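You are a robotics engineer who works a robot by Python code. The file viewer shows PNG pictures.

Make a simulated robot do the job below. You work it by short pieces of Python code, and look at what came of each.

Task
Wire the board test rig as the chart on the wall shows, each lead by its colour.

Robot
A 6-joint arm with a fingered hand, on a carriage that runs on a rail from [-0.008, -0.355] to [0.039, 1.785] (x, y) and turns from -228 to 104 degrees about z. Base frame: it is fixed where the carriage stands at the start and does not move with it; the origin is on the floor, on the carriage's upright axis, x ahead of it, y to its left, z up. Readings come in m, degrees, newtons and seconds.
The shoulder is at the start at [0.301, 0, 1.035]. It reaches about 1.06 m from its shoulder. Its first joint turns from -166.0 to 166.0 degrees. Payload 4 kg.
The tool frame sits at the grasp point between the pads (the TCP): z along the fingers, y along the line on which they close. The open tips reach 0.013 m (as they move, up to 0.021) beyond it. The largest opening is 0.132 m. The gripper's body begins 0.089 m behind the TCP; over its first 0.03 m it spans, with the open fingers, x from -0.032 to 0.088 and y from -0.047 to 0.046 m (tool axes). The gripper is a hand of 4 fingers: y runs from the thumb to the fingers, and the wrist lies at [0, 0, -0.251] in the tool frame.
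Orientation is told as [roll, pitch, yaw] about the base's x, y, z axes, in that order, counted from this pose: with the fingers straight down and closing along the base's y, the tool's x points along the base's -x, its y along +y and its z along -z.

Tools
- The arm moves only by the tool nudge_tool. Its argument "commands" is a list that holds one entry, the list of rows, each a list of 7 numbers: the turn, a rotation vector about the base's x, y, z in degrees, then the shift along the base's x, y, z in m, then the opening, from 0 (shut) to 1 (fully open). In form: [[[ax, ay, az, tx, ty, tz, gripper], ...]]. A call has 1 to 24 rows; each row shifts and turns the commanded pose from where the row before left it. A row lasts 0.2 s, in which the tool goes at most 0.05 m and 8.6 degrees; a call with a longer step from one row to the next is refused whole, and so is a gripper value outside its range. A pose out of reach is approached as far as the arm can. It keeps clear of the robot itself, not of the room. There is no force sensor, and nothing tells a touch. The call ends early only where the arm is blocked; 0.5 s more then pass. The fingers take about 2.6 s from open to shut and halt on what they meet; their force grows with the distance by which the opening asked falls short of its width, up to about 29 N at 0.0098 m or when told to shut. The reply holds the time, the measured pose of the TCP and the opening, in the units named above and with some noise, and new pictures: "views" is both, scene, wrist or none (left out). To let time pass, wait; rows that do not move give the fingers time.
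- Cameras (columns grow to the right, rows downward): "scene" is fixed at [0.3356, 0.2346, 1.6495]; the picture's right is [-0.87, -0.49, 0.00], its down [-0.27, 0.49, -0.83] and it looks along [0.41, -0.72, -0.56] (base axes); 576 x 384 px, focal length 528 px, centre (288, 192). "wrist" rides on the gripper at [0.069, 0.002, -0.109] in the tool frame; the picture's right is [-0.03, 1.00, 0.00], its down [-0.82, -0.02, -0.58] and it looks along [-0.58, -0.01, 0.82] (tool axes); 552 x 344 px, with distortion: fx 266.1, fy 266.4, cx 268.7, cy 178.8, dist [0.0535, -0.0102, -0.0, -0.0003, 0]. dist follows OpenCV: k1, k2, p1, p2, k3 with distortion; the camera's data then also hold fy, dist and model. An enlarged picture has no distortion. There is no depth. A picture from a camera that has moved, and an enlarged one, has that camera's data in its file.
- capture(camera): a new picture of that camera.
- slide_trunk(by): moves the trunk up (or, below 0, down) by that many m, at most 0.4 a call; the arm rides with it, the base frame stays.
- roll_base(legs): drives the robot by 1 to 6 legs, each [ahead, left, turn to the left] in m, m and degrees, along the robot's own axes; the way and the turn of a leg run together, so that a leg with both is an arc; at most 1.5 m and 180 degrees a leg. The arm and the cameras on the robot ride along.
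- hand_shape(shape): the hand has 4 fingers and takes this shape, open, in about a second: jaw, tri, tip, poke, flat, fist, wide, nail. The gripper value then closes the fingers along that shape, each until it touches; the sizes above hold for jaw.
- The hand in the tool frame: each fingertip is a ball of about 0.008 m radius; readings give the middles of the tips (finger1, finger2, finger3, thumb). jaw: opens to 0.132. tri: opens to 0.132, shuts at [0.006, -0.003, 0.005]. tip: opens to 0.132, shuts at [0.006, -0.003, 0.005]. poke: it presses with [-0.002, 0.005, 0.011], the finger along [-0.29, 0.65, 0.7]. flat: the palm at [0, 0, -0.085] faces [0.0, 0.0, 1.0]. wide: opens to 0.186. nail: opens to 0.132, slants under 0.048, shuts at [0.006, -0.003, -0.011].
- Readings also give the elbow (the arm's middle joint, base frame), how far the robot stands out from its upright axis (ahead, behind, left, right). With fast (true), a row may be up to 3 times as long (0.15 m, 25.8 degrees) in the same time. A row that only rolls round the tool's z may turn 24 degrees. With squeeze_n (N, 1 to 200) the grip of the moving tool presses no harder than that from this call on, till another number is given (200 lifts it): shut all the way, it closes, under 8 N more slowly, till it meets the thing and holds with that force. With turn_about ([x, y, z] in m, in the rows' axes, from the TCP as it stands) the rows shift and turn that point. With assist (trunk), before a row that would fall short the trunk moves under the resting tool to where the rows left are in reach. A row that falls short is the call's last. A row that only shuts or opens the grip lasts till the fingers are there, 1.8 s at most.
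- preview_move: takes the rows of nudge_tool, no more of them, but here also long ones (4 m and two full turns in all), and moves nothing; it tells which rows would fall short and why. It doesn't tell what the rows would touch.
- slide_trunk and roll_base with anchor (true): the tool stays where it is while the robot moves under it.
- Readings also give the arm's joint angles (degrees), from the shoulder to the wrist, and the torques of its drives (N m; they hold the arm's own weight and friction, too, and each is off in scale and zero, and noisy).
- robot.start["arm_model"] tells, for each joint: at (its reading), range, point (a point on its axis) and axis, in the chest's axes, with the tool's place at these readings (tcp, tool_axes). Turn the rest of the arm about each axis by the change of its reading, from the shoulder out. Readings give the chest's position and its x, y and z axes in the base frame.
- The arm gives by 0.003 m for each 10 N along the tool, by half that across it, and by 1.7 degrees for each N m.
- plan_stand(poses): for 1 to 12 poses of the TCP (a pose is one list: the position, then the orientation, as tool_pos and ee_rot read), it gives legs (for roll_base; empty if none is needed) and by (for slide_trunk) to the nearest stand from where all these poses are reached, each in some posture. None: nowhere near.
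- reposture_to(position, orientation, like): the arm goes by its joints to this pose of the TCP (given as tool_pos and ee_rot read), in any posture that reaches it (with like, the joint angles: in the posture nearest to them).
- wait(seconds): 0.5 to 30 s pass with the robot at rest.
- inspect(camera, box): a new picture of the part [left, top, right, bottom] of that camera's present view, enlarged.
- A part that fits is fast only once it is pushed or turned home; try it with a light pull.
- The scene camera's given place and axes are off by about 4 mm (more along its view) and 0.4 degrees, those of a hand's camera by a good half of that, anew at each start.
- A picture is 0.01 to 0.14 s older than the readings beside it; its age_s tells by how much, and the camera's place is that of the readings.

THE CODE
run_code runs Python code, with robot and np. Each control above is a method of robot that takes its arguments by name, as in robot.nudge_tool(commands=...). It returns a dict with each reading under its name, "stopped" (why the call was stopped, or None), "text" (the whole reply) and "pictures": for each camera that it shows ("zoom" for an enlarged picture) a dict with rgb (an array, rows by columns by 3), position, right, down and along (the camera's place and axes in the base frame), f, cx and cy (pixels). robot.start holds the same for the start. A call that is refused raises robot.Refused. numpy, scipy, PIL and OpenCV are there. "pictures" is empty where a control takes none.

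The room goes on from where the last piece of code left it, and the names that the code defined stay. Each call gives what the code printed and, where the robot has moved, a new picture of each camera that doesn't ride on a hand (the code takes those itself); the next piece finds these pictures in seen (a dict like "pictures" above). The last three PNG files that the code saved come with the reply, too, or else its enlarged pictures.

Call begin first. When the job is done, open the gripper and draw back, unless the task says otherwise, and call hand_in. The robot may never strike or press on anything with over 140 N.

Request:
begin()

```text
The code runs in /workdir/runs/start0.
time: 0.0
tool_pos: [0.1666, -0.4175, 1.1409]
ee_rot: [0.1, 0.0, -0.1]
grip_width: 0.1316
shape: jaw
fingertips: [[0.0188, 0.0735, 0.0061], [-0.0183, 0.0741, 0.005], [-0.0179, -0.0742, 0.0054], [0.0179, -0.0734, 0.0049]]
joint angles: [107.9, 3.5, 0.0, 102.2, 0.0, 74.3, 162.1]
joint torques: [0.28, -12.96, 0.05, -9.71, -0.06, 0.03, 0.04]
elbow: [0.2773, -0.0624, 1.4515]
trunk travel left (down, up): [-0.35, 0.278]
robot x, y, heading: [-0.0009, 0.0017, 0.2]
stands out: [0.401, 0.3, 2.017, 0.588]
chest position: [0.2996, -0.0006, 1.0346]
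chest axes: [[1.0, 0.0, 0.0], [0.0, 1.0, 0.0], [0.0, 0.0, 1.0]]
at 0 s; pictures: scene
```

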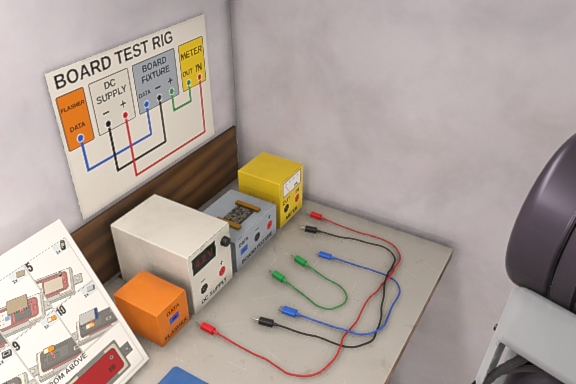

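```python
import pprint
from PIL import Image
s=robot.start
print({k:v for k,v in s.items() if k not in('pictures','text')})
for k,p in s['pictures'].items(): print(k,{a:b for a,b in p.items() if a!='rgb'})
r=robot.inspect(camera='scene',box=[30,0,240,220]); Image.fromarray(r['pictures']['zoom']['rgb']).save('a.png')
r=robot.inspect(camera='scene',box=[100,140,330,360]); Image.fromarray(r['pictures']['zoom']['rgb']).save('b.png')
r=robot.capture(camera='wrist'); Image.fromarray(r['pictures']['wrist']['rgb']).save('c.png')
print({a:b for a,b in r['pictures']['wrist'].items() if a!='rgb'})
```

```text
{'stopped': None, 'time': 0.0, 'tool_pos': [0.1666, -0.4175, 1.1409], 'ee_rot': [0.1, 0.0, -0.1], 'grip_width': 0.1316, 'shape': 'jaw', 'fingertips': [[0.0188, 0.0735, 0.0061], [-0.0183, 0.0741, 0.005], [-0.0179, -0.0742, 0.0054], [0.0179, -0.0734, 0.0049]], 'joint angles': [107.9, 3.5, 0.0, 102.2, 0.0, 74.3, 162.1], 'joint torques': [0.28, -12.96, 0.05, -9.71, -0.06, 0.03, 0.04], 'elbow': [0.2773, -0.0624, 1.4515], 'trunk travel left (down, up)': [-0.35, 0.278], 'robot x, y, heading': [-0.0009, 0.0017, 0.2], 'stands out': [0.401, 0.3, 2.017, 0.588], 'chest position': [0.2996, -0.0006, 1.0346], 'chest axes': [[1.0, 0.0, 0.0], [0.0, 1.0, 0.0], [0.0, 0.0, 1.0]], 'arm_model': {'at': [107.91, 3.54, 0.0, 102.21, -0.01, 74.26, 162.11], 'range': [[-164.0, 164.0], [-84.0, 118.0], [0.0, 0.0], [2.0, 147.0], [-164.0, 164.0], [-115.0, 115.0], [-172.0, 172.0]], 'point': [[0.0, 0.0, -0.1625], [0.0, 0.0, 0.0], [-0.0024, -0.0075, 0.127], [-0.0204, -0.063, 0.4207], [-0.0593, -0.1835, 0.4266], [-0.135, -0.4177, 0.3572], [-0.135, -0.4176, 0.2872]], 'axis': [[0.0, 0.0, -1.0], [0.9515, -0.3075, 0.0], [0.0, 0.0, 0.0], [0.9515, -0.3075, 0.0], [-0.296, -0.9158, -0.2714], [0.9516, -0.3075, -0.0002],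 [-0.0002, 0.0002, -1.0]], 'slides': [False, False, False, False, False, False, False], 'tcp': [-0.135, -0.4176, 0.1059], 'tool_axes': [[-1.0, 0.0002, 0.0002], [0.0002, 1.0, 0.0002], [-0.0002, 0.0002, -1.0]]}}
scene {'position': array([0.3356, 0.2346, 1.6495]), 'right': array([-0.872 , -0.4895,  0.    ]), 'down': array([-0.2724,  0.4852, -0.8309]), 'along': array([ 0.4067, -0.7246, -0.5564]), 'f': 527.5, 'cx': 288.0, 'cy': 192.0, 'age_s': 0.112}
wrist {'position': array([ 0.096 , -0.4153,  1.2503]), 'right': array([0.0243, 0.9997, 0.0018]), 'down': array([ 0.816 , -0.0208,  0.5776]), 'along': array([ 0.5776, -0.0125, -0.8162]), 'f': 266.1, 'cx': 268.7, 'cy': 178.8, 'fy': 266.4, 'dist': array([ 0.0535, -0.0102, -0.    , -0.0003,  0.    ]), 'model': 'radial', 'age_s': 0.1}
{'position': array([ 0.096 , -0.4153,  1.2503]), 'right': array([0.0243, 0.9997, 0.0018]), 'down': array([ 0.816 , -0.0208,  0.5776]), 'along': array([ 0.5776, -0.0125, -0.8162]), 'f': 266.1, 'cx': 268.7, 'cy': 178.8, 'fy': 266.4, 'dist': array([ 0.0535, -0.0102, -0.    , -0.0003,  0.    ]), 'model': 'radial', 'age_s': 0.1}
at 0 s; pictures: a.png, b.png, c.png
```

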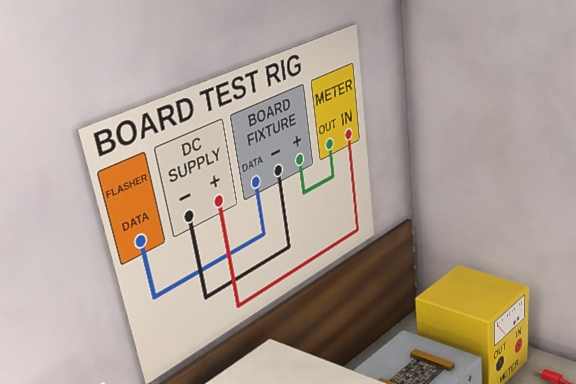

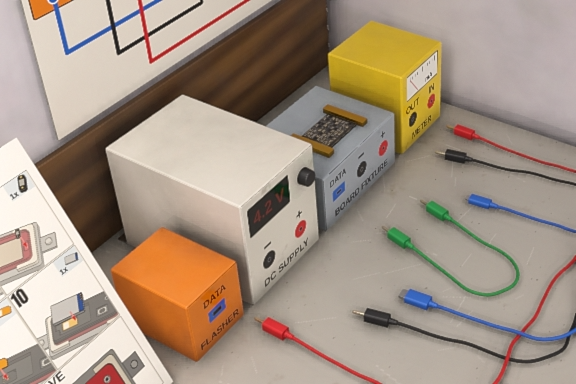

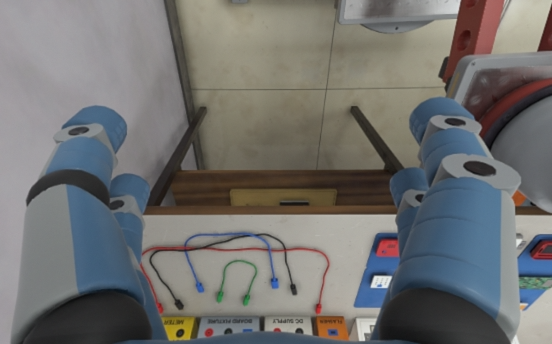

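```python
import cv2, json
def ray(p,u,v):
    if 'dist' in p and p.get('dist') is not None and np.any(p['dist']):
        K=np.array([[p['f'],0,p['cx']],[0,p.get('fy',p['f']),p['cy']],[0,0,1.]])
        x,y=cv2.undistortPoints(np.array([[[u,v]]],float),K,np.array(p['dist'],float))[0,0]
    else:
        x=(u-p['cx'])/p['f']; y=(v-p['cy'])/p.get('fy',p['f'])
    d=np.array(p['along'])+x*np.array(p['right'])+y*np.array(p['down'])
    return np.array(p['position']),d/np.linalg.norm(d)
def proj(p,X):
    d=np.array(X)-p['position']; z=d@p['along']; x=d@p['right']/z; y=d@p['down']/z
    if p.get('dist') is not None:
        k=p['dist']; r2=x*x+y*y; s=1+k[0]*r2+k[1]*r2*r2
        x,y=x*s+2*k[2]*x*y+k[3]*(r2+2*x*x), y*s+k[2]*(r2+2*y*y)+2*k[3]*x*y
    return np.array([p['cx']+p['f']*x,p['cy']+p.get('fy',p['f'])*y])
def tri(*obs):
    A=np.zeros((3,3));b=np.zeros(3);rs=[]
    for p,u,v in obs:
        o,d=ray(p,u,v);M=np.eye(3)-np.outer(d,d);A+=M;b+=M@o;rs.append((o,M))
    X=np.linalg.solve(A,b)
    return X,[round(float(np.linalg.norm(M@(X-o))),4) for o,M in rs]
def onplane(p,u,v,ax,val):
    o,d=ray(p,u,v); return o+d*(val-o[ax])/d[ax]
P={}
def zoom(cam,box,name):
    r=robot.inspect(camera=cam,box=list(map(int,box))); p=r['pictures']['zoom']; P[name]=p; Image.fromarray(p['rgb']).save(name+'.png'); return p
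def cap(cam,name,scale=2):
    r=robot.capture(camera=cam); p=r['pictures'][cam]; P[name]=p
    im=Image.fromarray(p['rgb']); im=im.resize((im.width*scale,im.height*scale),Image.BICUBIC); im.save(name+'.png'); return p
np.set_printoptions(precision=4,suppress=True)
p=zoom('scene',[180,180,420,384],'s0');print({a:b for a,b in p.items() if a!='rgb'},p['rgb'].shape)
p=zoom('wrist',[130,210,370,344],'w0');print({a:b for a,b in p.items() if a!='rgb'},p['rgb'].shape)
p=zoom('scene',[150,170,330,350],'s1')
```

```text
{'position': array([0.3356, 0.2346, 1.6495]), 'right': array([-0.872 , -0.4895,  0.    ]), 'down': array([-0.2724,  0.4852, -0.8309]), 'along': array([ 0.4067, -0.7246, -0.5564]), 'f': 993.0, 'cx': 265.4, 'cy': 22.6, 'age_s': 0.112} (384, 576, 3)
{'position': array([ 0.096 , -0.4153,  1.2503]), 'right': array([0.0243, 0.9997, 0.0018]), 'down': array([ 0.816 , -0.0208,  0.5776]), 'along': array([ 0.5776, -0.0125, -0.8162]), 'f': 619.1, 'cx': 318.0, 'cy': -51.0, 'age_s': 0.1} (347, 552, 3)
at 0 s; pictures: s0.png, w0.png, s1.png
```

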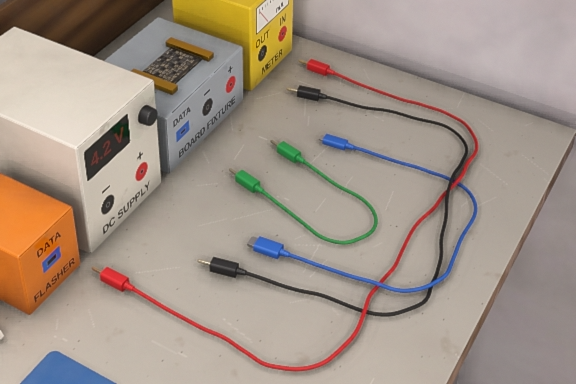

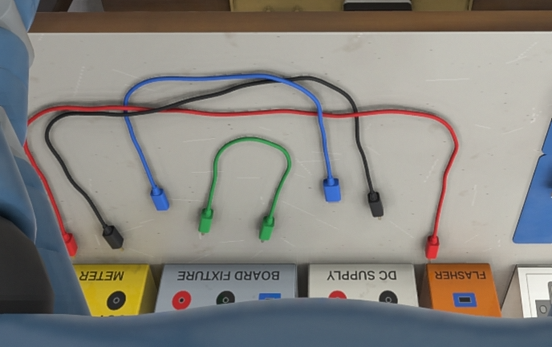

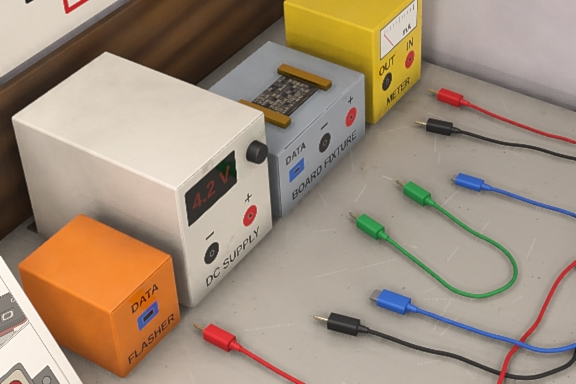

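```python
pairs={'redL':((114,279),(433,246)),'blkL':((224,267),(376,203)),'bluL':((267,247),(333,190)),'grnL':((248,181),(267,229)),'grnR':((289,152),(206,221)),'bluR':((336,142),(160,199)),'blkR':((310,93),(113,237)),'redR':((318,67),(69,243)),
'flash':((52,259),(464,299)),'sup-':((107,204),(388,298)),'fix-':((208,106),(226,298)),'fix+':((230,84),(181,299)),'out':((262,53),(116,300))}
for k,(a,b) in pairs.items(): print(k,tri((P['s0'],*a),(P['w0'],*b)))
print(robot.start['text'])
```

```text
redL (array([ 0.8126, -0.2985,  0.8585]), [0.0051, 0.0051])
blkL (array([ 0.7229, -0.3684,  0.8581]), [0.0048, 0.0048])
bluL (array([ 0.6979, -0.4155,  0.8575]), [0.0046, 0.0046])
grnL (array([ 0.7658, -0.4914,  0.8606]), [0.0042, 0.0042])
grnR (array([ 0.7489, -0.5593,  0.8599]), [0.0042, 0.0042])
bluR (array([ 0.709 , -0.6052,  0.8576]), [0.0044, 0.0044])
blkR (array([ 0.7788, -0.6716,  0.8604]), [0.0048, 0.0048])
redR (array([ 0.7965, -0.7291,  0.8576]), [0.0056, 0.0056])
flash (array([ 0.8597, -0.2637,  0.8967]), [0.0045, 0.0045])
sup- (array([ 0.859 , -0.3534,  0.8954]), [0.0053, 0.0053])
fix- (array([ 0.8525, -0.5449,  0.8968]), [0.0062, 0.0062])
fix+ (array([ 0.8536, -0.5978,  0.8957]), [0.0051, 0.0051])
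out (array([ 0.8512, -0.6741,  0.8967]), [0.0048, 0.0048])
time: 0.0
tool_pos: [0.1666, -0.4175, 1.1409]
ee_rot: [0.1, 0.0, -0.1]
grip_width: 0.1316
shape: jaw
fingertips: [[0.0188, 0.0735, 0.0061], [-0.0183, 0.0741, 0.005], [-0.0179, -0.0742, 0.0054], [0.0179, -0.0734, 0.0049]]
joint angles: [107.9, 3.5, 0.0, 102.2, 0.0, 74.3, 162.1]
joint torques: [0.28, -12.96, 0.05, -9.71, -0.06, 0.03, 0.04]
elbow: [0.2773, -0.0624, 1.4515]
trunk travel left (down, up): [-0.35, 0.278]
robot x, y, heading: [-0.0009, 0.0017, 0.2]
stands out: [0.401, 0.3, 2.017, 0.588]
chest position: [0.2996, -0.0006, 1.0346]
chest axes: [[1.0, 0.0, 0.0], [0.0, 1.0, 0.0], [0.0, 0.0, 1.0]]
at 0 s; pictures: none, as the robot has not moved
```

```python
from scipy.spatial.transform import Rotation as Rot
R0=np.diag([-1.,1,-1])
def Rm(e): return Rot.from_euler('xyz',e,degrees=True).as_matrix()@R0
S=robot.start['pictures']['scene']
for n,uv in dict(corner=(452,248),edge=(385,383),far=(305,198),mat=(175,367)).items(): print(n,onplane(S,*uv,2,0.85))
for n,uv in dict(suptop=(186,238),suptop2=(228,219),fl=(155,320),met=(280,188),met2=(303,166),fix=(276,207)).items(): print(n,onplane(S,*uv,0,0.857))
print(robot.plan_stand(poses=[[0.83,-0.73,0.9,0,-30,0],[0.83,-0.26,0.9,0,-30,0],[0.7,-0.4,0.86,0,-30,0]]))
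print(Rm([0,-30,0]))
print(robot.preview_move(commands=[[[0,0,0,0.45,0.0,-0.05,1]]])['text'])
```

```text
corner [ 0.4679 -0.789   0.85  ]
edge [ 0.4734 -0.3613  0.85  ]
far [ 0.8661 -0.8037  0.85  ]
mat [ 0.819  -0.2062  0.85  ]
suptop [ 0.857  -0.3209  1.055 ]
suptop2 [ 0.857  -0.4481  1.0147]
fl [ 0.857  -0.2152  0.9443]
met [ 0.857  -0.6561  0.9698]
met2 [ 0.857  -0.771   0.9697]
fix [ 0.857  -0.6365  0.9274]
{'stopped': None, 'text': 'legs: [[-0.0055, -0.2465, 0.0]]\nby: 0.0', 'legs': [[-0.0055, -0.2465, 0.0]], 'by': 0.0, 'pictures': {}}
[[-0.866  0.     0.5  ]
 [ 0.     1.     0.   ]
 [-0.5    0.    -0.866]]
would fall short: row 1 (row 1: joint 6 at its end (1 is at the shoulder); short by 0.366 m and 1.0 degrees; another posture of the arm reaches the last pose; with assist the robot looks for a place from which the rows are in reach)
fingertips at the last pose, as now bent (base frame): [[0.598, -0.344, 1.086], [0.634, -0.344, 1.086], [0.634, -0.492, 1.086], [0.598, -0.492, 1.086]]
at 0 s; pictures: scene
```

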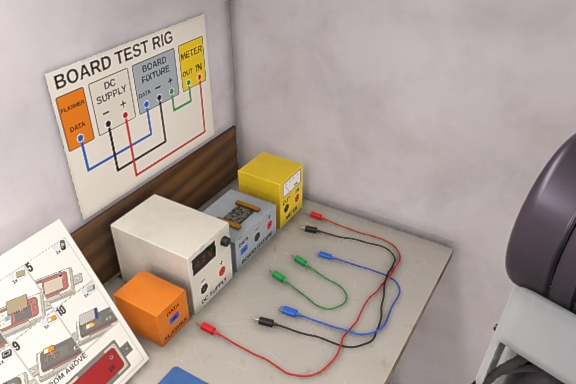

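```python
def show(r):
    print({k:r.get(k) for k in ('time','stopped','tool_pos','ee_rot','grip_width','joint angles')})
r=robot.reposture_to(position=[0.6,-0.42,1.12],orientation=[0,-15,0],like=[55,10,0,100,0,70,-140]); print(r['text'])
r=robot.roll_base(legs=[[-0.0055,-0.25,0]],anchor=True); print(r['text'])
cap('wrist','w1')
```

```text
time: 7.3
tool_pos: [0.5994, -0.4206, 1.1197]
ee_rot: [0.3, -14.7, -0.2]
grip_width: 0.1316
shape: jaw
fingertips: [[0.0188, 0.0735, 0.0061], [-0.0183, 0.0741, 0.005], [-0.0179, -0.0742, 0.0054], [0.0179, -0.0734, 0.0049]]
joint angles: [60.9, 10.0, 0.0, 98.6, 14.4, 64.9, -156.2]
joint torques: [0.89, -15.74, 0.17, -9.93, 0.23, -0.05, 0.09]
elbow: [0.3551, -0.1006, 1.4428]
trunk travel left (down, up): [-0.35, 0.278]
robot x, y, heading: [-0.0009, 0.0017, 0.2]
stands out: [0.629, 0.3, 2.017, 0.588]
chest position: [0.2996, -0.0006, 1.0346]
chest axes: [[1.0, 0.0, 0.0], [0.0, 1.0, 0.0], [0.0, 0.0, 1.0]]
time: 12.2
tool_pos: [0.5992, -0.4214, 1.1185]
ee_rot: [0.4, -15.0, -0.4]
grip_width: 0.1316
shape: jaw
fingertips: [[0.0188, 0.0735, 0.0061], [-0.0183, 0.0741, 0.005], [-0.0179, -0.0742, 0.0054], [0.0179, -0.0734, 0.0049]]
joint angles: [41.4, -11.7, 0.0, 122.4, 11.6, 58.7, -136.3]
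joint torques: [0.78, -5.7, -0.18, -9.89, 0.2, -0.11, 0.0]
elbow: [0.2612, -0.1778, 1.4599]
trunk travel left (down, up): [-0.35, 0.278]
robot x, y, heading: [-0.006, -0.2108, -0.3]
stands out: [0.634, 0.3, 2.226, 0.378]
chest position: [0.297, -0.2103, 1.0352]
chest axes: [[1.0, -0.0042, 0.0], [0.0042, 1.0, 0.0], [0.0, 0.0, 1.0]]
cut short: leg 1
at 12 s; pictures: scene, w1.png
```

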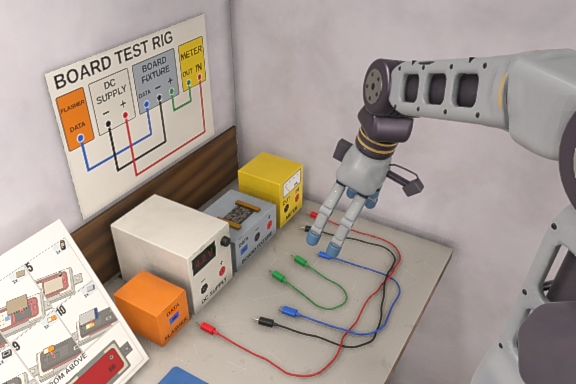

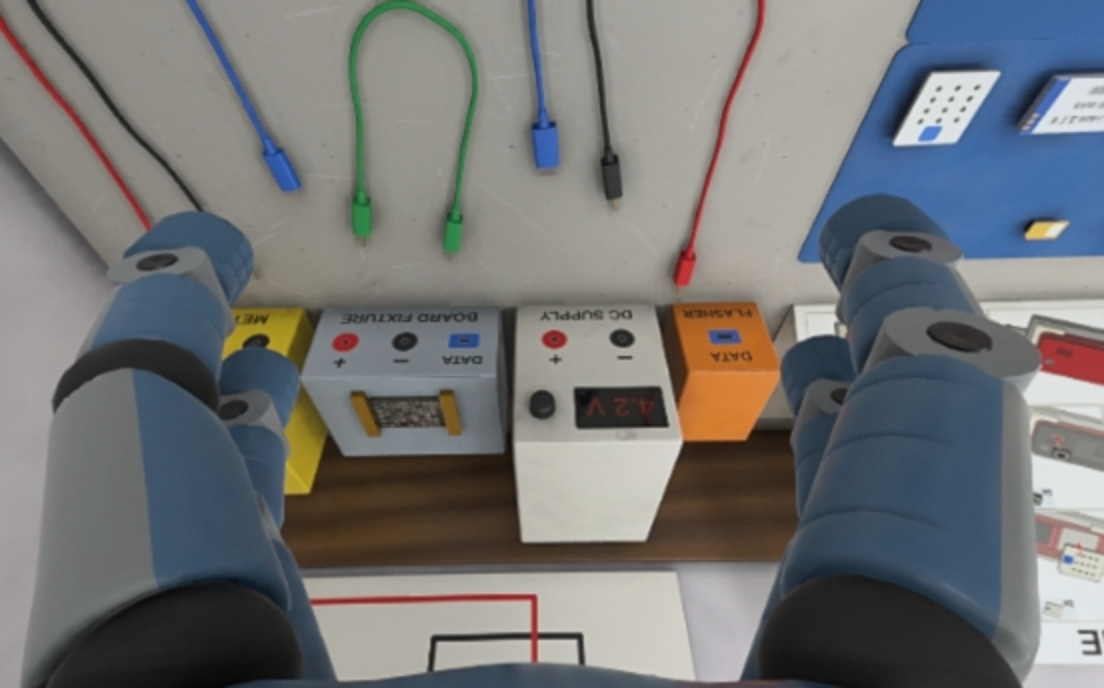

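```python
zoom('wrist',[240,50,332,110],'a'); zoom('wrist',[115,65,245,135],'b'); zoom('wrist',[210,145,390,205],'c')
```

```text
at 12 s; pictures: a.png, b.png, c.png
```

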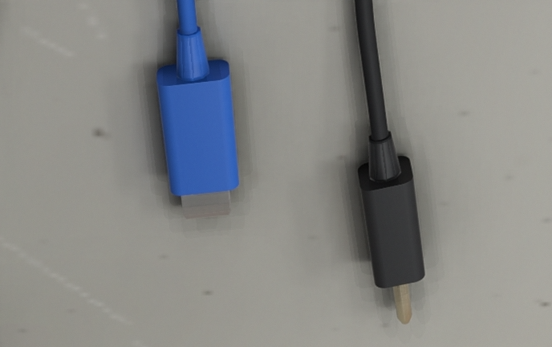

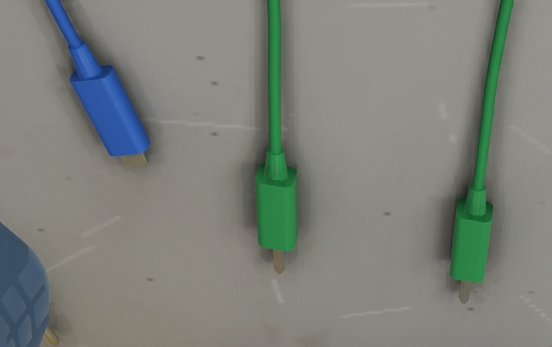

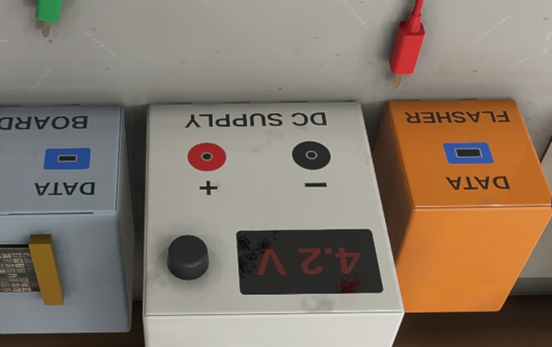

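```python
zoom('scene',[240,285,336,349],'d'); zoom('scene',[145,270,241,334],'e'); zoom('scene',[222,195,318,259],'f')
```

```text
at 12 s; pictures: d.png, e.png, f.png
```

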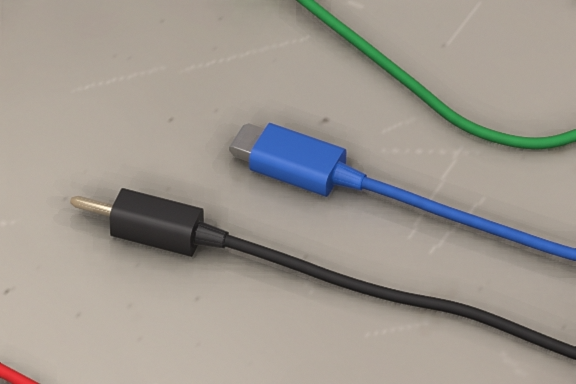

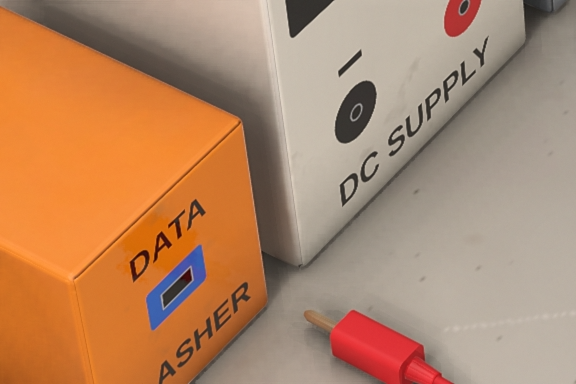

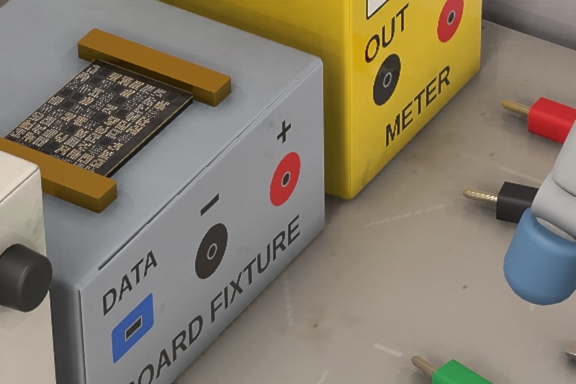

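```python
def rows(rs,**kw): return robot.nudge_tool(commands=[[list(map(float,x)) for x in rs]],**kw)
def grip(g,**kw):
    global G; G=g
    return rows([[0,0,0,0,0,0,g]],**kw)
ims=[]
for sh in ['tip','tri','nail']:
    r=robot.hand_shape(shape=sh); print(sh,r['fingertips'],r['grip_width'])
    r=grip(0.2); r=robot.wait(seconds=1); print(sh,r['fingertips'],r['grip_width'])
    a=robot.inspect(camera='scene',box=[290,130,440,280])['pictures']['zoom']['rgb']
    b=robot.capture(camera='wrist')['pictures']['wrist']['rgb']
    im=Image.new('RGB',(576+552,384)); im.paste(Image.fromarray(a),(0,0)); im.paste(Image.fromarray(b),(576,0)); im.save(sh+'.png')
print(r['text'])
```

```text
tip [[0.0188, 0.0735, 0.0061], [-0.0183, 0.0741, 0.005], [-0.0179, -0.0742, 0.0054], [0.0179, -0.0734, 0.0049]] 0.1316
tip [[0.0179, 0.0216, 0.005], [-0.0174, 0.0212, 0.0051], [-0.0182, -0.02, 0.0049], [0.0185, -0.021, 0.0053]] 0.0259
tri [[0.0181, 0.0732, 0.0049], [-0.0175, 0.0731, 0.0058], [-0.0184, -0.0728, 0.0055], [0.0179, -0.0726, 0.0062]] 0.1237
tri [[0.0186, 0.02, 0.0048], [-0.0178, 0.0211, 0.0051], [-0.0182, -0.0209, 0.0057], [0.0182, -0.0207, 0.0054]] 0.0277
nail [[0.0176, 0.0734, 0.0063], [-0.0188, 0.0728, 0.0065], [-0.0183, -0.0731, 0.0058], [0.0183, -0.073, 0.0057]] 0.1234
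nail [[0.0178, 0.0216, -0.0113], [-0.0175, 0.0206, -0.0117], [-0.0181, -0.0209, -0.0108], [0.0177, -0.0212, -0.0099]] 0.0259
time: 26.0
tool_pos: [0.5992, -0.4214, 1.1184]
ee_rot: [0.4, -15.0, -0.4]
grip_width: 0.0259
shape: nail
fingertips: [[0.0178, 0.0216, -0.0113], [-0.0175, 0.0206, -0.0117], [-0.0181, -0.0209, -0.0108], [0.0177, -0.0212, -0.0099]]
joint angles: [41.4, -11.7, 0.0, 122.4, 11.7, 58.7, -136.3]
joint torques: [0.55, -6.02, 0.11, -9.69, 0.09, -0.18, 0.04]
elbow: [0.2612, -0.1778, 1.4599]
trunk travel left (down, up): [-0.35, 0.278]
robot x, y, heading: [-0.0059, -0.2108, -0.3]
stands out: [0.63, 0.3, 2.226, 0.378]
chest position: [0.297, -0.2103, 1.0352]
chest axes: [[1.0, -0.0042, 0.0], [0.0042, 1.0, 0.0], [0.0, 0.0, 1.0]]
at 26 s; pictures: scene, tip.png, tri.png, nail.png
```

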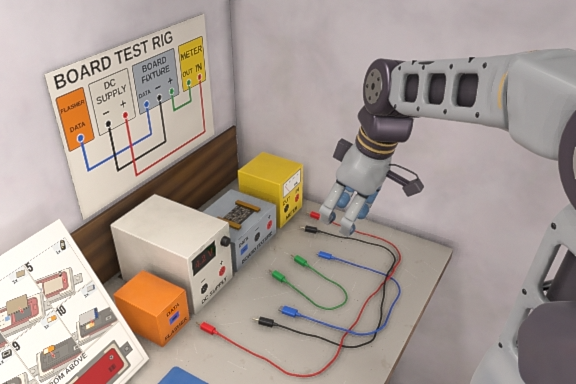

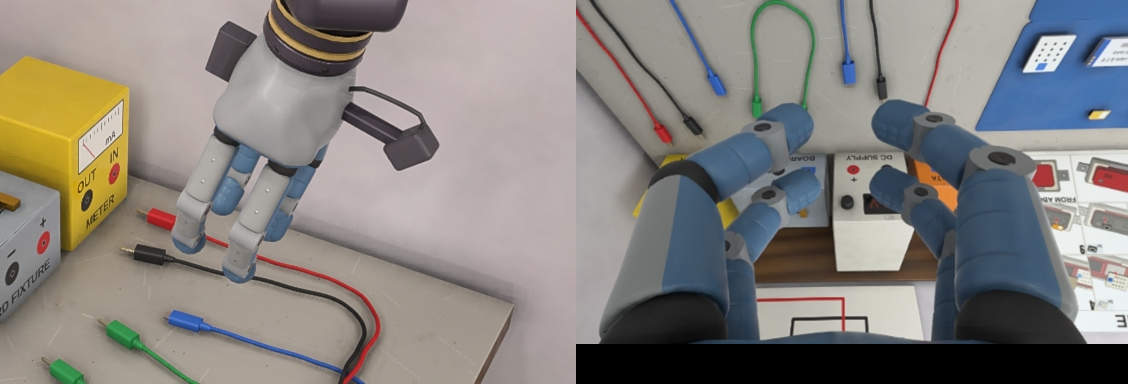

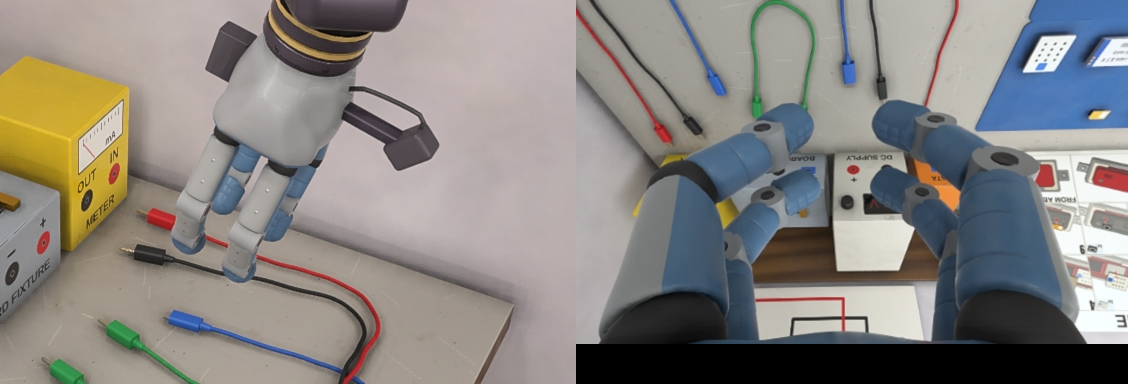

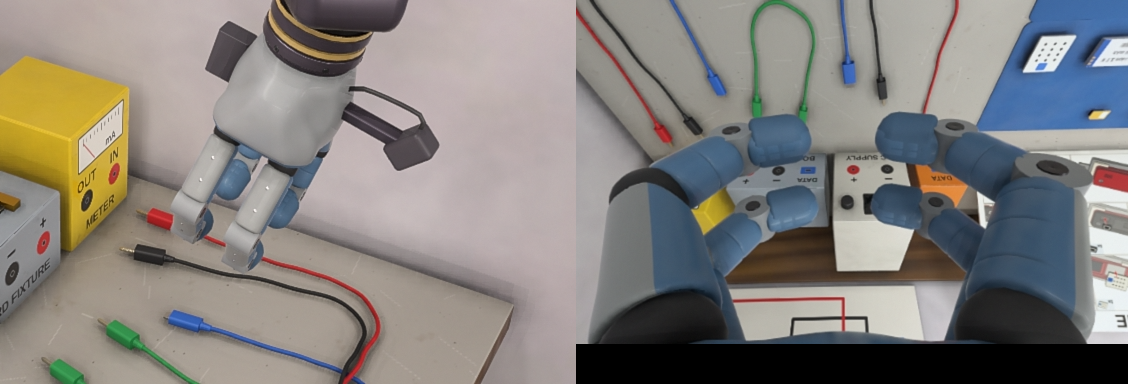

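```python
r=robot.hand_shape(shape='jaw'); G=1.0
L=[robot.wait(seconds=0.5) for i in range(4)]
for r in L: print(r['tool_pos'],r['ee_rot'])
CP=np.mean([r['tool_pos'] for r in L],0); CR=Rm(np.mean([r['ee_rot'] for r in L],0))
def eul(R): return Rot.from_matrix(R@R0.T).as_euler('xyz',degrees=True)
def goto(pos=None,e=None,g=None,step=0.03,astep=5,R=None,quiet=False,hold=0,**kw):
    global CP,CR,G,last
    pos=CP.copy() if pos is None else np.array(pos,float)
    Rn=R if R is not None else (CR if e is None else Rm(e))
    rv=Rot.from_matrix(Rn@CR.T).as_rotvec(degrees=True); d=pos-CP
    n=int(max(1,np.ceil(np.linalg.norm(d)/step-1e-9),np.ceil(np.linalg.norm(rv)/astep-1e-9)))
    if g is not None: G=g
    rs=[[*(rv/n),*(d/n),G]]*n+[[0,0,0,0,0,0,G]]*hold
    for i in range(0,len(rs),24):
        r=rows(rs[i:i+24],**kw)
        if r['stopped'] or 'short' in r['text']:
            print('STOP',r['text']); CP=np.array(r['tool_pos']); CR=Rm(r['ee_rot']); last=r; raise RuntimeError('stopped')
    CP=pos; CR=Rn; last=r
    if not quiet: print('t',r['time'],'cmd',CP,eul(CR).round(1),'meas',r['tool_pos'],r['ee_rot'],'w',r['grip_width'])
    return r
goto([0.72,-0.42,1.02],[0,0,0]); 
for i in range(3):
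    r=robot.wait(seconds=0.5); print(r['tool_pos'],r['ee_rot'])
p=cap('wrist','w2'); print({a:b for a,b in p.items() if a!='rgb'})
```

```text
[0.5992, -0.4214, 1.1184] [0.4, -15.0, -0.4]
[0.5992, -0.4214, 1.1184] [0.4, -15.0, -0.4]
[0.5992, -0.4214, 1.1184] [0.4, -15.0, -0.4]
[0.5992, -0.4214, 1.1184] [0.4, -15.0, -0.4]
t 30.6 cmd [ 0.72 -0.42  1.02] [0. 0. 0.] meas [0.7194, -0.4199, 1.0219] [0.0, 0.3, 0.1] w 0.131
[0.7192, -0.42, 1.022] [0.0, 0.1, 0.0]
[0.7192, -0.42, 1.0221] [0.0, 0.1, 0.0]
[0.7192, -0.42, 1.0221] [0.0, 0.1, 0.0]
{'position': array([ 0.65  , -0.4168,  1.1311]), 'right': array([0.0226, 0.9997, 0.0009]), 'down': array([ 0.8175, -0.019 ,  0.5756]), 'along': array([ 0.5755, -0.0122, -0.8177]), 'f': 266.1, 'cx': 268.7, 'cy': 178.8, 'fy': 266.4, 'dist': array([ 0.0535, -0.0102, -0.    , -0.0003,  0.    ]), 'model': 'radial', 'age_s': 0.112}
at 32 s; pictures: scene, w2.png
```

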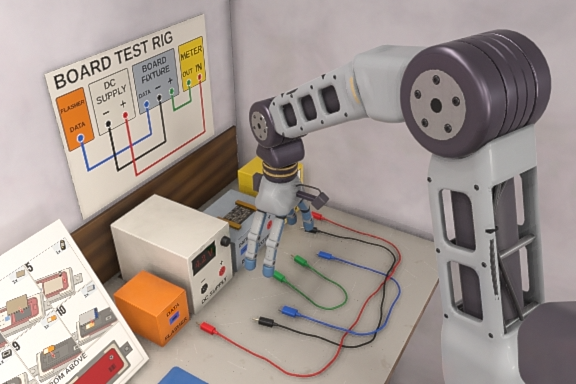

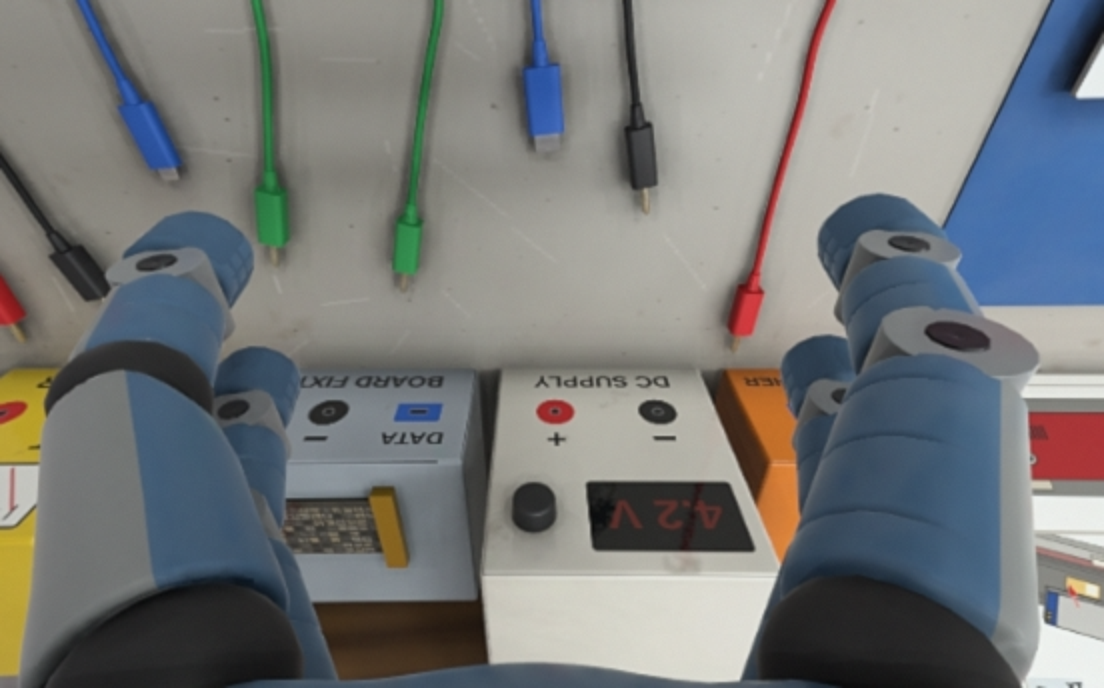

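```python
def sync():
    global CP,CR
    r=robot.wait(seconds=0.5); CP=np.array(r['tool_pos']); CR=Rm(r['ee_rot']); return r
def go(pos=None,e=None,R=None,**kw):
    # move, then trim the offset once (free air only)
    pos=CP.copy() if pos is None else np.array(pos,float)
    Rn=R if R is not None else (CR if e is None else Rm(e))
    goto(pos,R=Rn,quiet=True,**kw); r=sync()
    if np.linalg.norm(CP-pos)>0.0004 or np.linalg.norm(Rot.from_matrix(Rn@CR.T).as_rotvec(degrees=True))>0.25:
        goto(pos,R=Rn,quiet=True); r=robot.wait(seconds=0.5)
    else:
        globals()['CP']=pos; globals()['CR']=Rn
    print('t',r['time'],'at',r['tool_pos'],r['ee_rot'],'w',r['grip_width']); return r
sync()
SK={'flash':[0.858,-0.262,0.896],'sup-':[0.858,-0.353,0.896],'sup+':[0.858,-0.407,0.896],'data':[0.856,-0.485,0.896],'fix-':[0.856,-0.54,0.896],'fix+':[0.856,-0.595,0.896],'out':[0.856,-0.672,0.896],'in':[0.856,-0.728,0.896]}
def zat(cam,X,pfull,w=None):
    u,v=proj(pfull,X); W,H=(552,344) if cam=='wrist' else (576,384)
    w=w or W/6; h=w*H/W
    l=np.clip(u-w/2,0,W-w); t=np.clip(v-h/2,0,H-h)
    return robot.inspect(camera=cam,box=[int(l),int(t),int(l+w),int(t+h)])['pictures']['zoom']
def rect(p,c,a,b,half=(0.015,0.015),res=0.0001):
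    # picture of plane through c, columns along a, rows along b
    s=np.arange(-half[0],half[0],res)+res/2; t=np.arange(-half[1],half[1],res)+res/2
    X=np.array(c)+s[None,:,None]*np.array(a)+t[:,None,None]*np.array(b)
    d=X-p['position']; z=d@p['along']; x=d@p['right']/z; y=d@p['down']/z
    if p.get('dist') is not None:
        k=p['dist']; r2=x*x+y*y; q=1+k[0]*r2+k[1]*r2*r2; x=x*q;y=y*q
    return cv2.remap(p['rgb'],(p['cx']+p['f']*x-0.5).astype('f4'),(p['cy']+p.get('fy',p['f'])*y-0.5).astype('f4'),cv2.INTER_CUBIC)
V=[]
def view(pos,e):
    r=go(pos,e); pf=robot.capture(camera='wrist')['pictures']['wrist']; d={}
    for k,X in SK.items():
        u,v=proj(pf,X)
        if 160<u<385 and 30<v<300: d[k]=zat('wrist',X,pf)
    V.append(dict(pos=np.array(r['tool_pos']),e=r['ee_rot'],pf=pf,z=d))
for y in (-0.28,-0.38,-0.48,-0.58,-0.67): view([0.77,y,0.93] if y!=-0.28 else [0.77,y,0.94],[0,0,0])
for y in (-0.66,-0.54,-0.42,-0.30): view([0.72,y,0.92],[0,-20,0])
def sheet(name,tiles,cols):
    h,w=tiles[0].shape[:2]; n=len(tiles); im=np.zeros((h*((n+cols-1)//cols),w*cols,3),'u1')
    for i,t in enumerate(tiles): im[i//cols*h:i//cols*h+h,i%cols*w:i%cols*w+w]=t
    Image.fromarray(im).save(name+'.png')
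T=[]
for i,v in enumerate(V):
    for k,p in v['z'].items():
        t=rect(p,SK[k],[0,-1,0],[0,0,-1],res=0.00015).copy(); cv2.putText(t,f'{i} {k}',(2,14),0,0.5,(0,255,0)); T.append(t)
sheet('a',T,7)
```

```text
t 35.8 at [0.7695, -0.2802, 0.9398] [0.0, 0.1, 0.1] w 0.131
t 38.5 at [0.7686, -0.38, 0.9285] [0.2, 0.1, 0.2] w 0.131
t 41.3 at [0.7704, -0.4784, 0.9309] [0.2, 0.1, 0.2] w 0.131
t 44.1 at [0.7711, -0.5802, 0.9297] [0.3, 0.2, -0.2] w 0.131
t 46.6 at [0.7692, -0.67, 0.9305] [-0.1, -0.2, 0.2] w 0.131
t 49.4 at [0.7187, -0.6596, 0.9215] [0.1, -19.7, -0.1] w 0.131
t 52.3 at [0.7199, -0.5408, 0.9201] [0.0, -20.1, -0.2] w 0.131
t 54.9 at [0.7199, -0.4209, 0.9202] [0.1, -20.0, -0.2] w 0.131
t 57.8 at [0.719, -0.3006, 0.9191] [-0.1, -20.0, 0.0] w 0.131
at 58 s; pictures: scene, a.png
```

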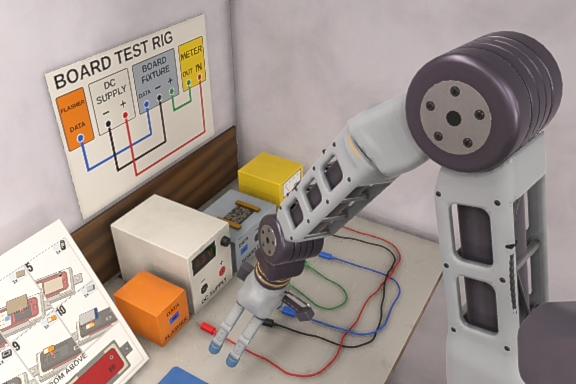

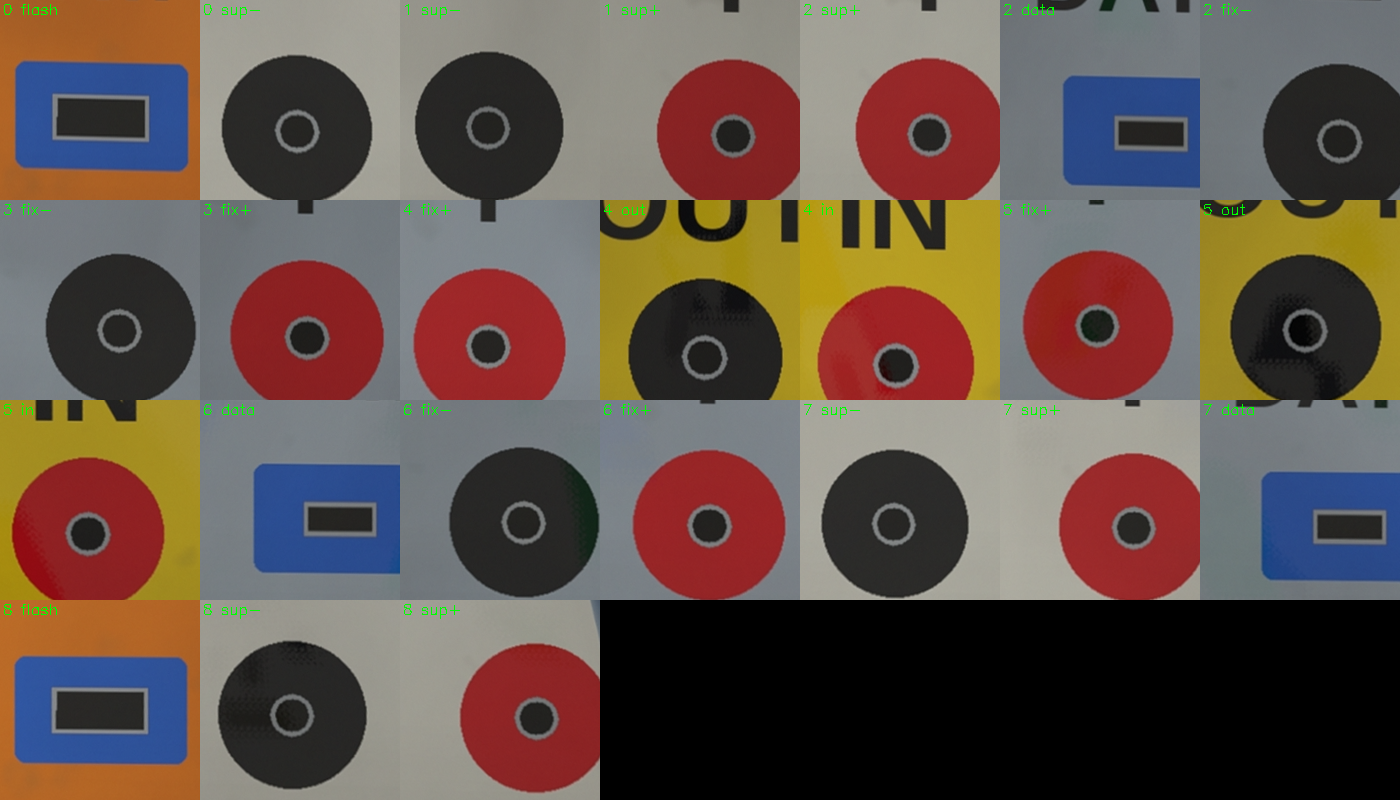

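```python
from scipy.optimize import least_squares
def kern(k,res):
    n=int(0.009/res); s=np.arange(-n,n+1)*res*1000; x,y=np.meshgrid(s,s)
    if k in('flash','data'):
        a,b=(6.9,3.2) if k=='flash' else (5.2,2.3)
        d=np.maximum(abs(x)-a,abs(y)-b)
    else: d=np.hypot(x,y)-2.95
    K=np.exp(-(d/0.35)**2)-0.5*np.exp(-((d-0.9)/0.35)**2)-0.5*np.exp(-((d+0.9)/0.35)**2)
    return (K-K.mean()*0).astype('f4')
def findsock(p,k,X,half=0.02,res=0.0001):
    t=rect(p,X,[0,-1,0],[0,0,-1],half=(half,half),res=res).astype('f4'); g=t.min(2)
    c=cv2.filter2D(g,-1,kern(k,res)); m=int(0.009/res); cc=c[m:-m,m:-m]; j,i=np.unravel_index(cc.argmax(),cc.shape); i+=m;j+=m
    Y=np.array(X)+np.array([0,-((i+.5)*res-half),-((j+.5)*res-half)]); return proj(p,Y),Y
OBS=[]
for i,v in enumerate(V):
    for k,p in v['z'].items():
        uv,Y=findsock(p,k,SK[k]); OBS.append((i,k,p,uv)); print(i,k,Y)
for k in SK: print(k,tri(*[(p,*uv) for i,kk,p,uv in OBS if kk==k]))
def corr(p,c):
    # c: camera offset (3, camera axes, m) and rotation vector (3, rad, camera axes)
    M=np.array([p['right'],p['down'],p['along']]).T; q=dict(p); q['position']=p['position']+M@c[:3]
    M=M@Rot.from_rotvec(c[3:6]).as_matrix(); q['right'],q['down'],q['along']=M.T; return q
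ks=list(SK)
def res(x):
    o=[]
    for i,k,p,uv in OBS:
        X=x[6+3*ks.index(k):9+3*ks.index(k)]; q=corr(p,x[:6]); o+=list((proj(q,X)-uv)/p['f']*np.linalg.norm(X-p['position'])/0.0003)
    return np.r_[o,x[:3]/0.002,x[3:6]/0.004]
x0=np.r_[np.zeros(6),np.ravel([SK[k] for k in ks])]
f=least_squares(res,x0); print(f.x[:3],np.degrees(f.x[3:6])); print(dict(zip(ks,f.x[6:].reshape(-1,3)))); print((f.fun[:-6]*0.3).reshape(-1,2).round(2).tolist())
```

```text
0 flash [ 0.858  -0.2621  0.8933]
0 sup- [ 0.858  -0.3525  0.8912]
1 sup- [ 0.858  -0.3513  0.8919]
1 sup+ [ 0.858  -0.4119  0.8906]
2 sup+ [ 0.858  -0.4114  0.8908]
2 data [ 0.856  -0.4926  0.891 ]
2 fix- [ 0.856  -0.546   0.8898]
3 fix- [ 0.856  -0.543   0.8913]
3 fix+ [ 0.856  -0.596   0.8903]
4 fix+ [ 0.856  -0.5932  0.889 ]
4 out [ 0.856  -0.6728  0.8873]
4 in [ 0.856  -0.7274  0.8861]
5 fix+ [ 0.856  -0.5947  0.8921]
5 out [ 0.856  -0.6728  0.8913]
5 in [ 0.856  -0.7262  0.891 ]
6 data [ 0.856  -0.491   0.8931]
6 fix- [ 0.856  -0.5436  0.8926]
6 fix+ [ 0.856  -0.5964  0.8921]
7 sup- [ 0.858  -0.352   0.8923]
7 sup+ [ 0.858  -0.412   0.8918]
7 data [ 0.856  -0.4924  0.892 ]
8 flash [ 0.858  -0.2621  0.8943]
8 sup- [ 0.858  -0.3518  0.8937]
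8 sup+ [ 0.858  -0.4125  0.8932]
flash (array([ 0.8562, -0.2623,  0.8951]), [0.0, 0.0])
sup- (array([ 0.8565, -0.3518,  0.8934]), [0.0005, 0.0003, 0.0007, 0.0009])
sup+ (array([ 0.856 , -0.4119,  0.893 ]), [0.0006, 0.0005, 0.0004, 0.0011])
data (array([ 0.8531, -0.4918,  0.8938]), [0.0006, 0.0006, 0.0006])
fix- (array([ 0.8517, -0.5437,  0.8946]), [0.0006, 0.0006, 0.0003])
fix+ (array([ 0.8516, -0.5956,  0.894 ]), [0.0004, 0.0006, 0.0002, 0.0002])
out (array([ 0.8483, -0.6723,  0.8948]), [0.0001, 0.0001])
in (array([ 0.8468, -0.7237,  0.8952]), [0.0001, 0.0001])
[-0.0001  0.0007 -0.0017] [-0.0723  0.0079  0.0859]
{'flash': array([ 0.8567, -0.2623,  0.8965]), 'sup-': array([ 0.8564, -0.3519,  0.8951]), 'sup+': array([ 0.8558, -0.4121,  0.8948]), 'data': array([ 0.8529, -0.4919,  0.8954]), 'fix-': array([ 0.8517, -0.5439,  0.8963]), 'fix+': array([ 0.8516, -0.5956,  0.8957]), 'out': array([ 0.849 , -0.6725,  0.896 ]), 'in': array([ 0.8474, -0.7242,  0.8963])}
[[0.07, -0.02], [-0.06, 0.41], [-0.38, -0.11], [-0.55, 0.32], [0.32, -0.03], [0.58, -0.19], [0.31, 0.54], [-0.04, -0.81], [0.05, -0.54], [-0.14, 0.38], [0.07, 0.01], [0.1, 0.0], [0.06, 0.02], [-0.07, -0.01], [-0.1, 0.01], [-0.42, -0.53], [-0.28, 0.29], [0.03, 0.13], [0.51, 0.37], [0.08, 0.49], [-0.15, 0.72], [-0.07, 0.01], [-0.07, -0.69], [0.13, -0.79]]
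at 58 s; pictures: none, as the robot has not moved
```

```python
CAL=f.x[:6].copy()
for k,X in zip(ks,f.x[6:].reshape(-1,3)): SK[k]=X
def zc(X,w=None):
    pf=robot.capture(camera='wrist')['pictures']['wrist']; return corr(zat('wrist',X,pf,w),CAL)
go([0.70,-0.40,0.96],[0,-10,0])
k1=zc([0.85,-0.42,0.97],140)
go([0.70,-0.37,0.93],[0,0,0]); b1=zc([0.725,-0.37,0.855])
go([0.74,-0.37,0.93],[0,25,0]); b2=zc([0.725,-0.37,0.855])
go([0.66,-0.37,0.90],[0,-20,0]); b3=zc([0.725,-0.37,0.855])
go([0.70,-0.36,0.98],[0,-15,-15]); k2=zc([0.85,-0.42,0.97],140)
sheet('a',[k1['rgb'],k2['rgb']],2); sheet('b',[b1['rgb'],b2['rgb'],b3['rgb']],2)
```

```text
t 60.5 at [0.6993, -0.3991, 0.9596] [-0.1, -9.7, 0.1] w 0.131
t 63.0 at [0.6995, -0.3681, 0.9296] [0.0, -0.2, 0.0] w 0.131
t 66.0 at [0.7398, -0.3724, 0.9319] [-0.2, 25.0, 0.0] w 0.131
t 69.8 at [0.6588, -0.3693, 0.8993] [0.2, -20.1, -0.3] w 0.131
t 72.6 at [0.699, -0.3586, 0.9811] [-0.1, -14.7, -15.0] w 0.131
at 73 s; pictures: scene, a.png, b.png
```

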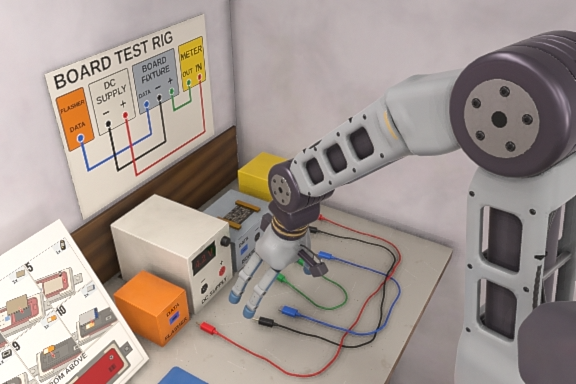

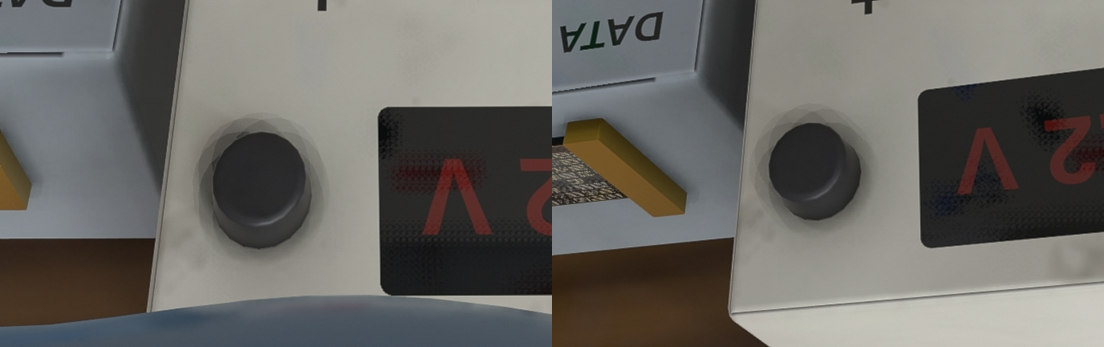

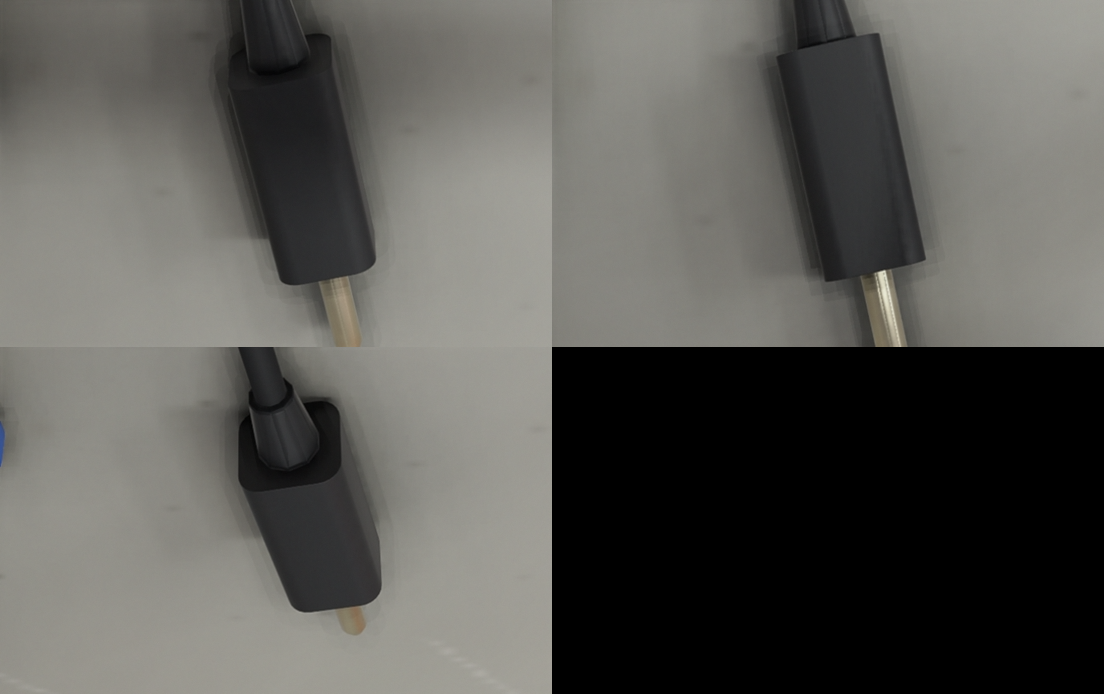

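```python
print('knob front',tri((k1,259,177),(k2,805-552,165)))
print('knob base',onplane(k1,262,200,0,0.8555),'r',45/k1['f']*np.linalg.norm(k1['position']-[0.85,-0.42,0.97]))
print('sup top',onplane(k1,148,312,0,0.855),onplane(k2,730-552,315,0,0.855))
print('front top',tri((b1,327,280),(b2,875-552,270),(b3,337,608-347)))
print('rear top',tri((b1,283,88),(b2,828-552,44),(b3,292,488-347)))
print('mark',tri((b1,161,191),(b2,705-552,218),(b3,177,508-347)))
print('mark',tri((b1,408,130),(b3,415,464-347)))
print('mark',tri((b1,527,31),(b2,1078-552,94)))
for z in (0.864,): print(onplane(b2,778-552,55,2,z-0.003),onplane(b2,878-552,33,2,z-0.003),onplane(b2,826-552,281,2,z-0.003),onplane(b2,925-552,261,2,z-0.003))
```

```text
knob front (array([ 0.8415, -0.4236,  0.9707]), [0.001, 0.001])
knob base [ 0.8555 -0.4241  0.9693] r 0.010772180113694357
sup top [ 0.855  -0.4462  0.9913] [ 0.855  -0.4461  1.0005]
front top (array([ 0.7374, -0.3639,  0.8618]), [0.0002, 0.0008, 0.0009])
rear top (array([ 0.7101, -0.369 ,  0.862 ]), [0.0004, 0.0009, 0.0007])
mark (array([ 0.7309, -0.3857,  0.849 ]), [0.0003, 0.0009, 0.0012])
mark (array([ 0.7228, -0.3526,  0.8489]), [0.0004, 0.0004])
mark (array([ 0.7156, -0.3359,  0.8343]), [0.0003, 0.0003])
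[ 0.711 -0.376  0.861] [ 0.7087 -0.3638  0.861 ] [ 0.7386 -0.3708  0.861 ] [ 0.7364 -0.3584  0.861 ]
at 73 s; pictures: none, as the robot has not moved
```

```python
go([0.70,-0.36,1.10],[0,0,-15]); r=go([0.70,-0.36,1.10],[0,30,-60],g=0.1); r=robot.wait(seconds=1.5); print(r['text'])
def zs(X,w=None): return zat('scene',X,S,w)
Rt=Rm(r['ee_rot']); Tp=np.array(r['tool_pos'])
p=zs(Tp+Rt@[0,0,-0.05],150); Image.fromarray(p['rgb']).save('a.png')
t=rect(p,Tp+Rt@[0.018,0,-0.045],Rt[:,1],Rt[:,2],half=(0.07,0.07),res=0.0002).copy()
for i in range(0,700,50): cv2.line(t,(i,0),(i,700),(0,255,0),1) if i==350 else cv2.line(t,(i,0),(i,10),(0,255,0),1); cv2.line(t,(0,i),(10,i),(0,255,0),1)
Image.fromarray(t).save('b.png'); cap('wrist','c')
```

```text
t 75.4 at [0.6997, -0.3599, 1.0999] [0.0, 0.1, -14.9] w 0.131
t 79.6 at [0.7001, -0.3601, 1.0994] [0.5, 29.7, -59.9] w 0.0132
time: 81.1
tool_pos: [0.7, -0.3601, 1.0994]
ee_rot: [0.5, 29.7, -59.9]
grip_width: 0.0132
shape: jaw
fingertips: [[0.0178, 0.0138, 0.0048], [-0.018, 0.0147, 0.0048], [-0.0179, -0.0136, 0.0047], [0.0183, -0.0146, 0.0053]]
joint angles: [28.8, 18.0, 0.0, 94.7, 15.1, 93.1, -61.7]
joint torques: [0.38, -18.19, -0.02, -8.65, 0.2, 0.62, 0.11]
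elbow: [0.4434, -0.2934, 1.4253]
trunk travel left (down, up): [-0.35, 0.278]
robot x, y, heading: [-0.0059, -0.2108, -0.3]
stands out: [0.828, 0.3, 2.226, 0.378]
chest position: [0.297, -0.2103, 1.0352]
chest axes: [[1.0, -0.0042, 0.0], [0.0042, 1.0, 0.0], [0.0, 0.0, 1.0]]
at 81 s; pictures: scene, a.png, b.png, c.png
```

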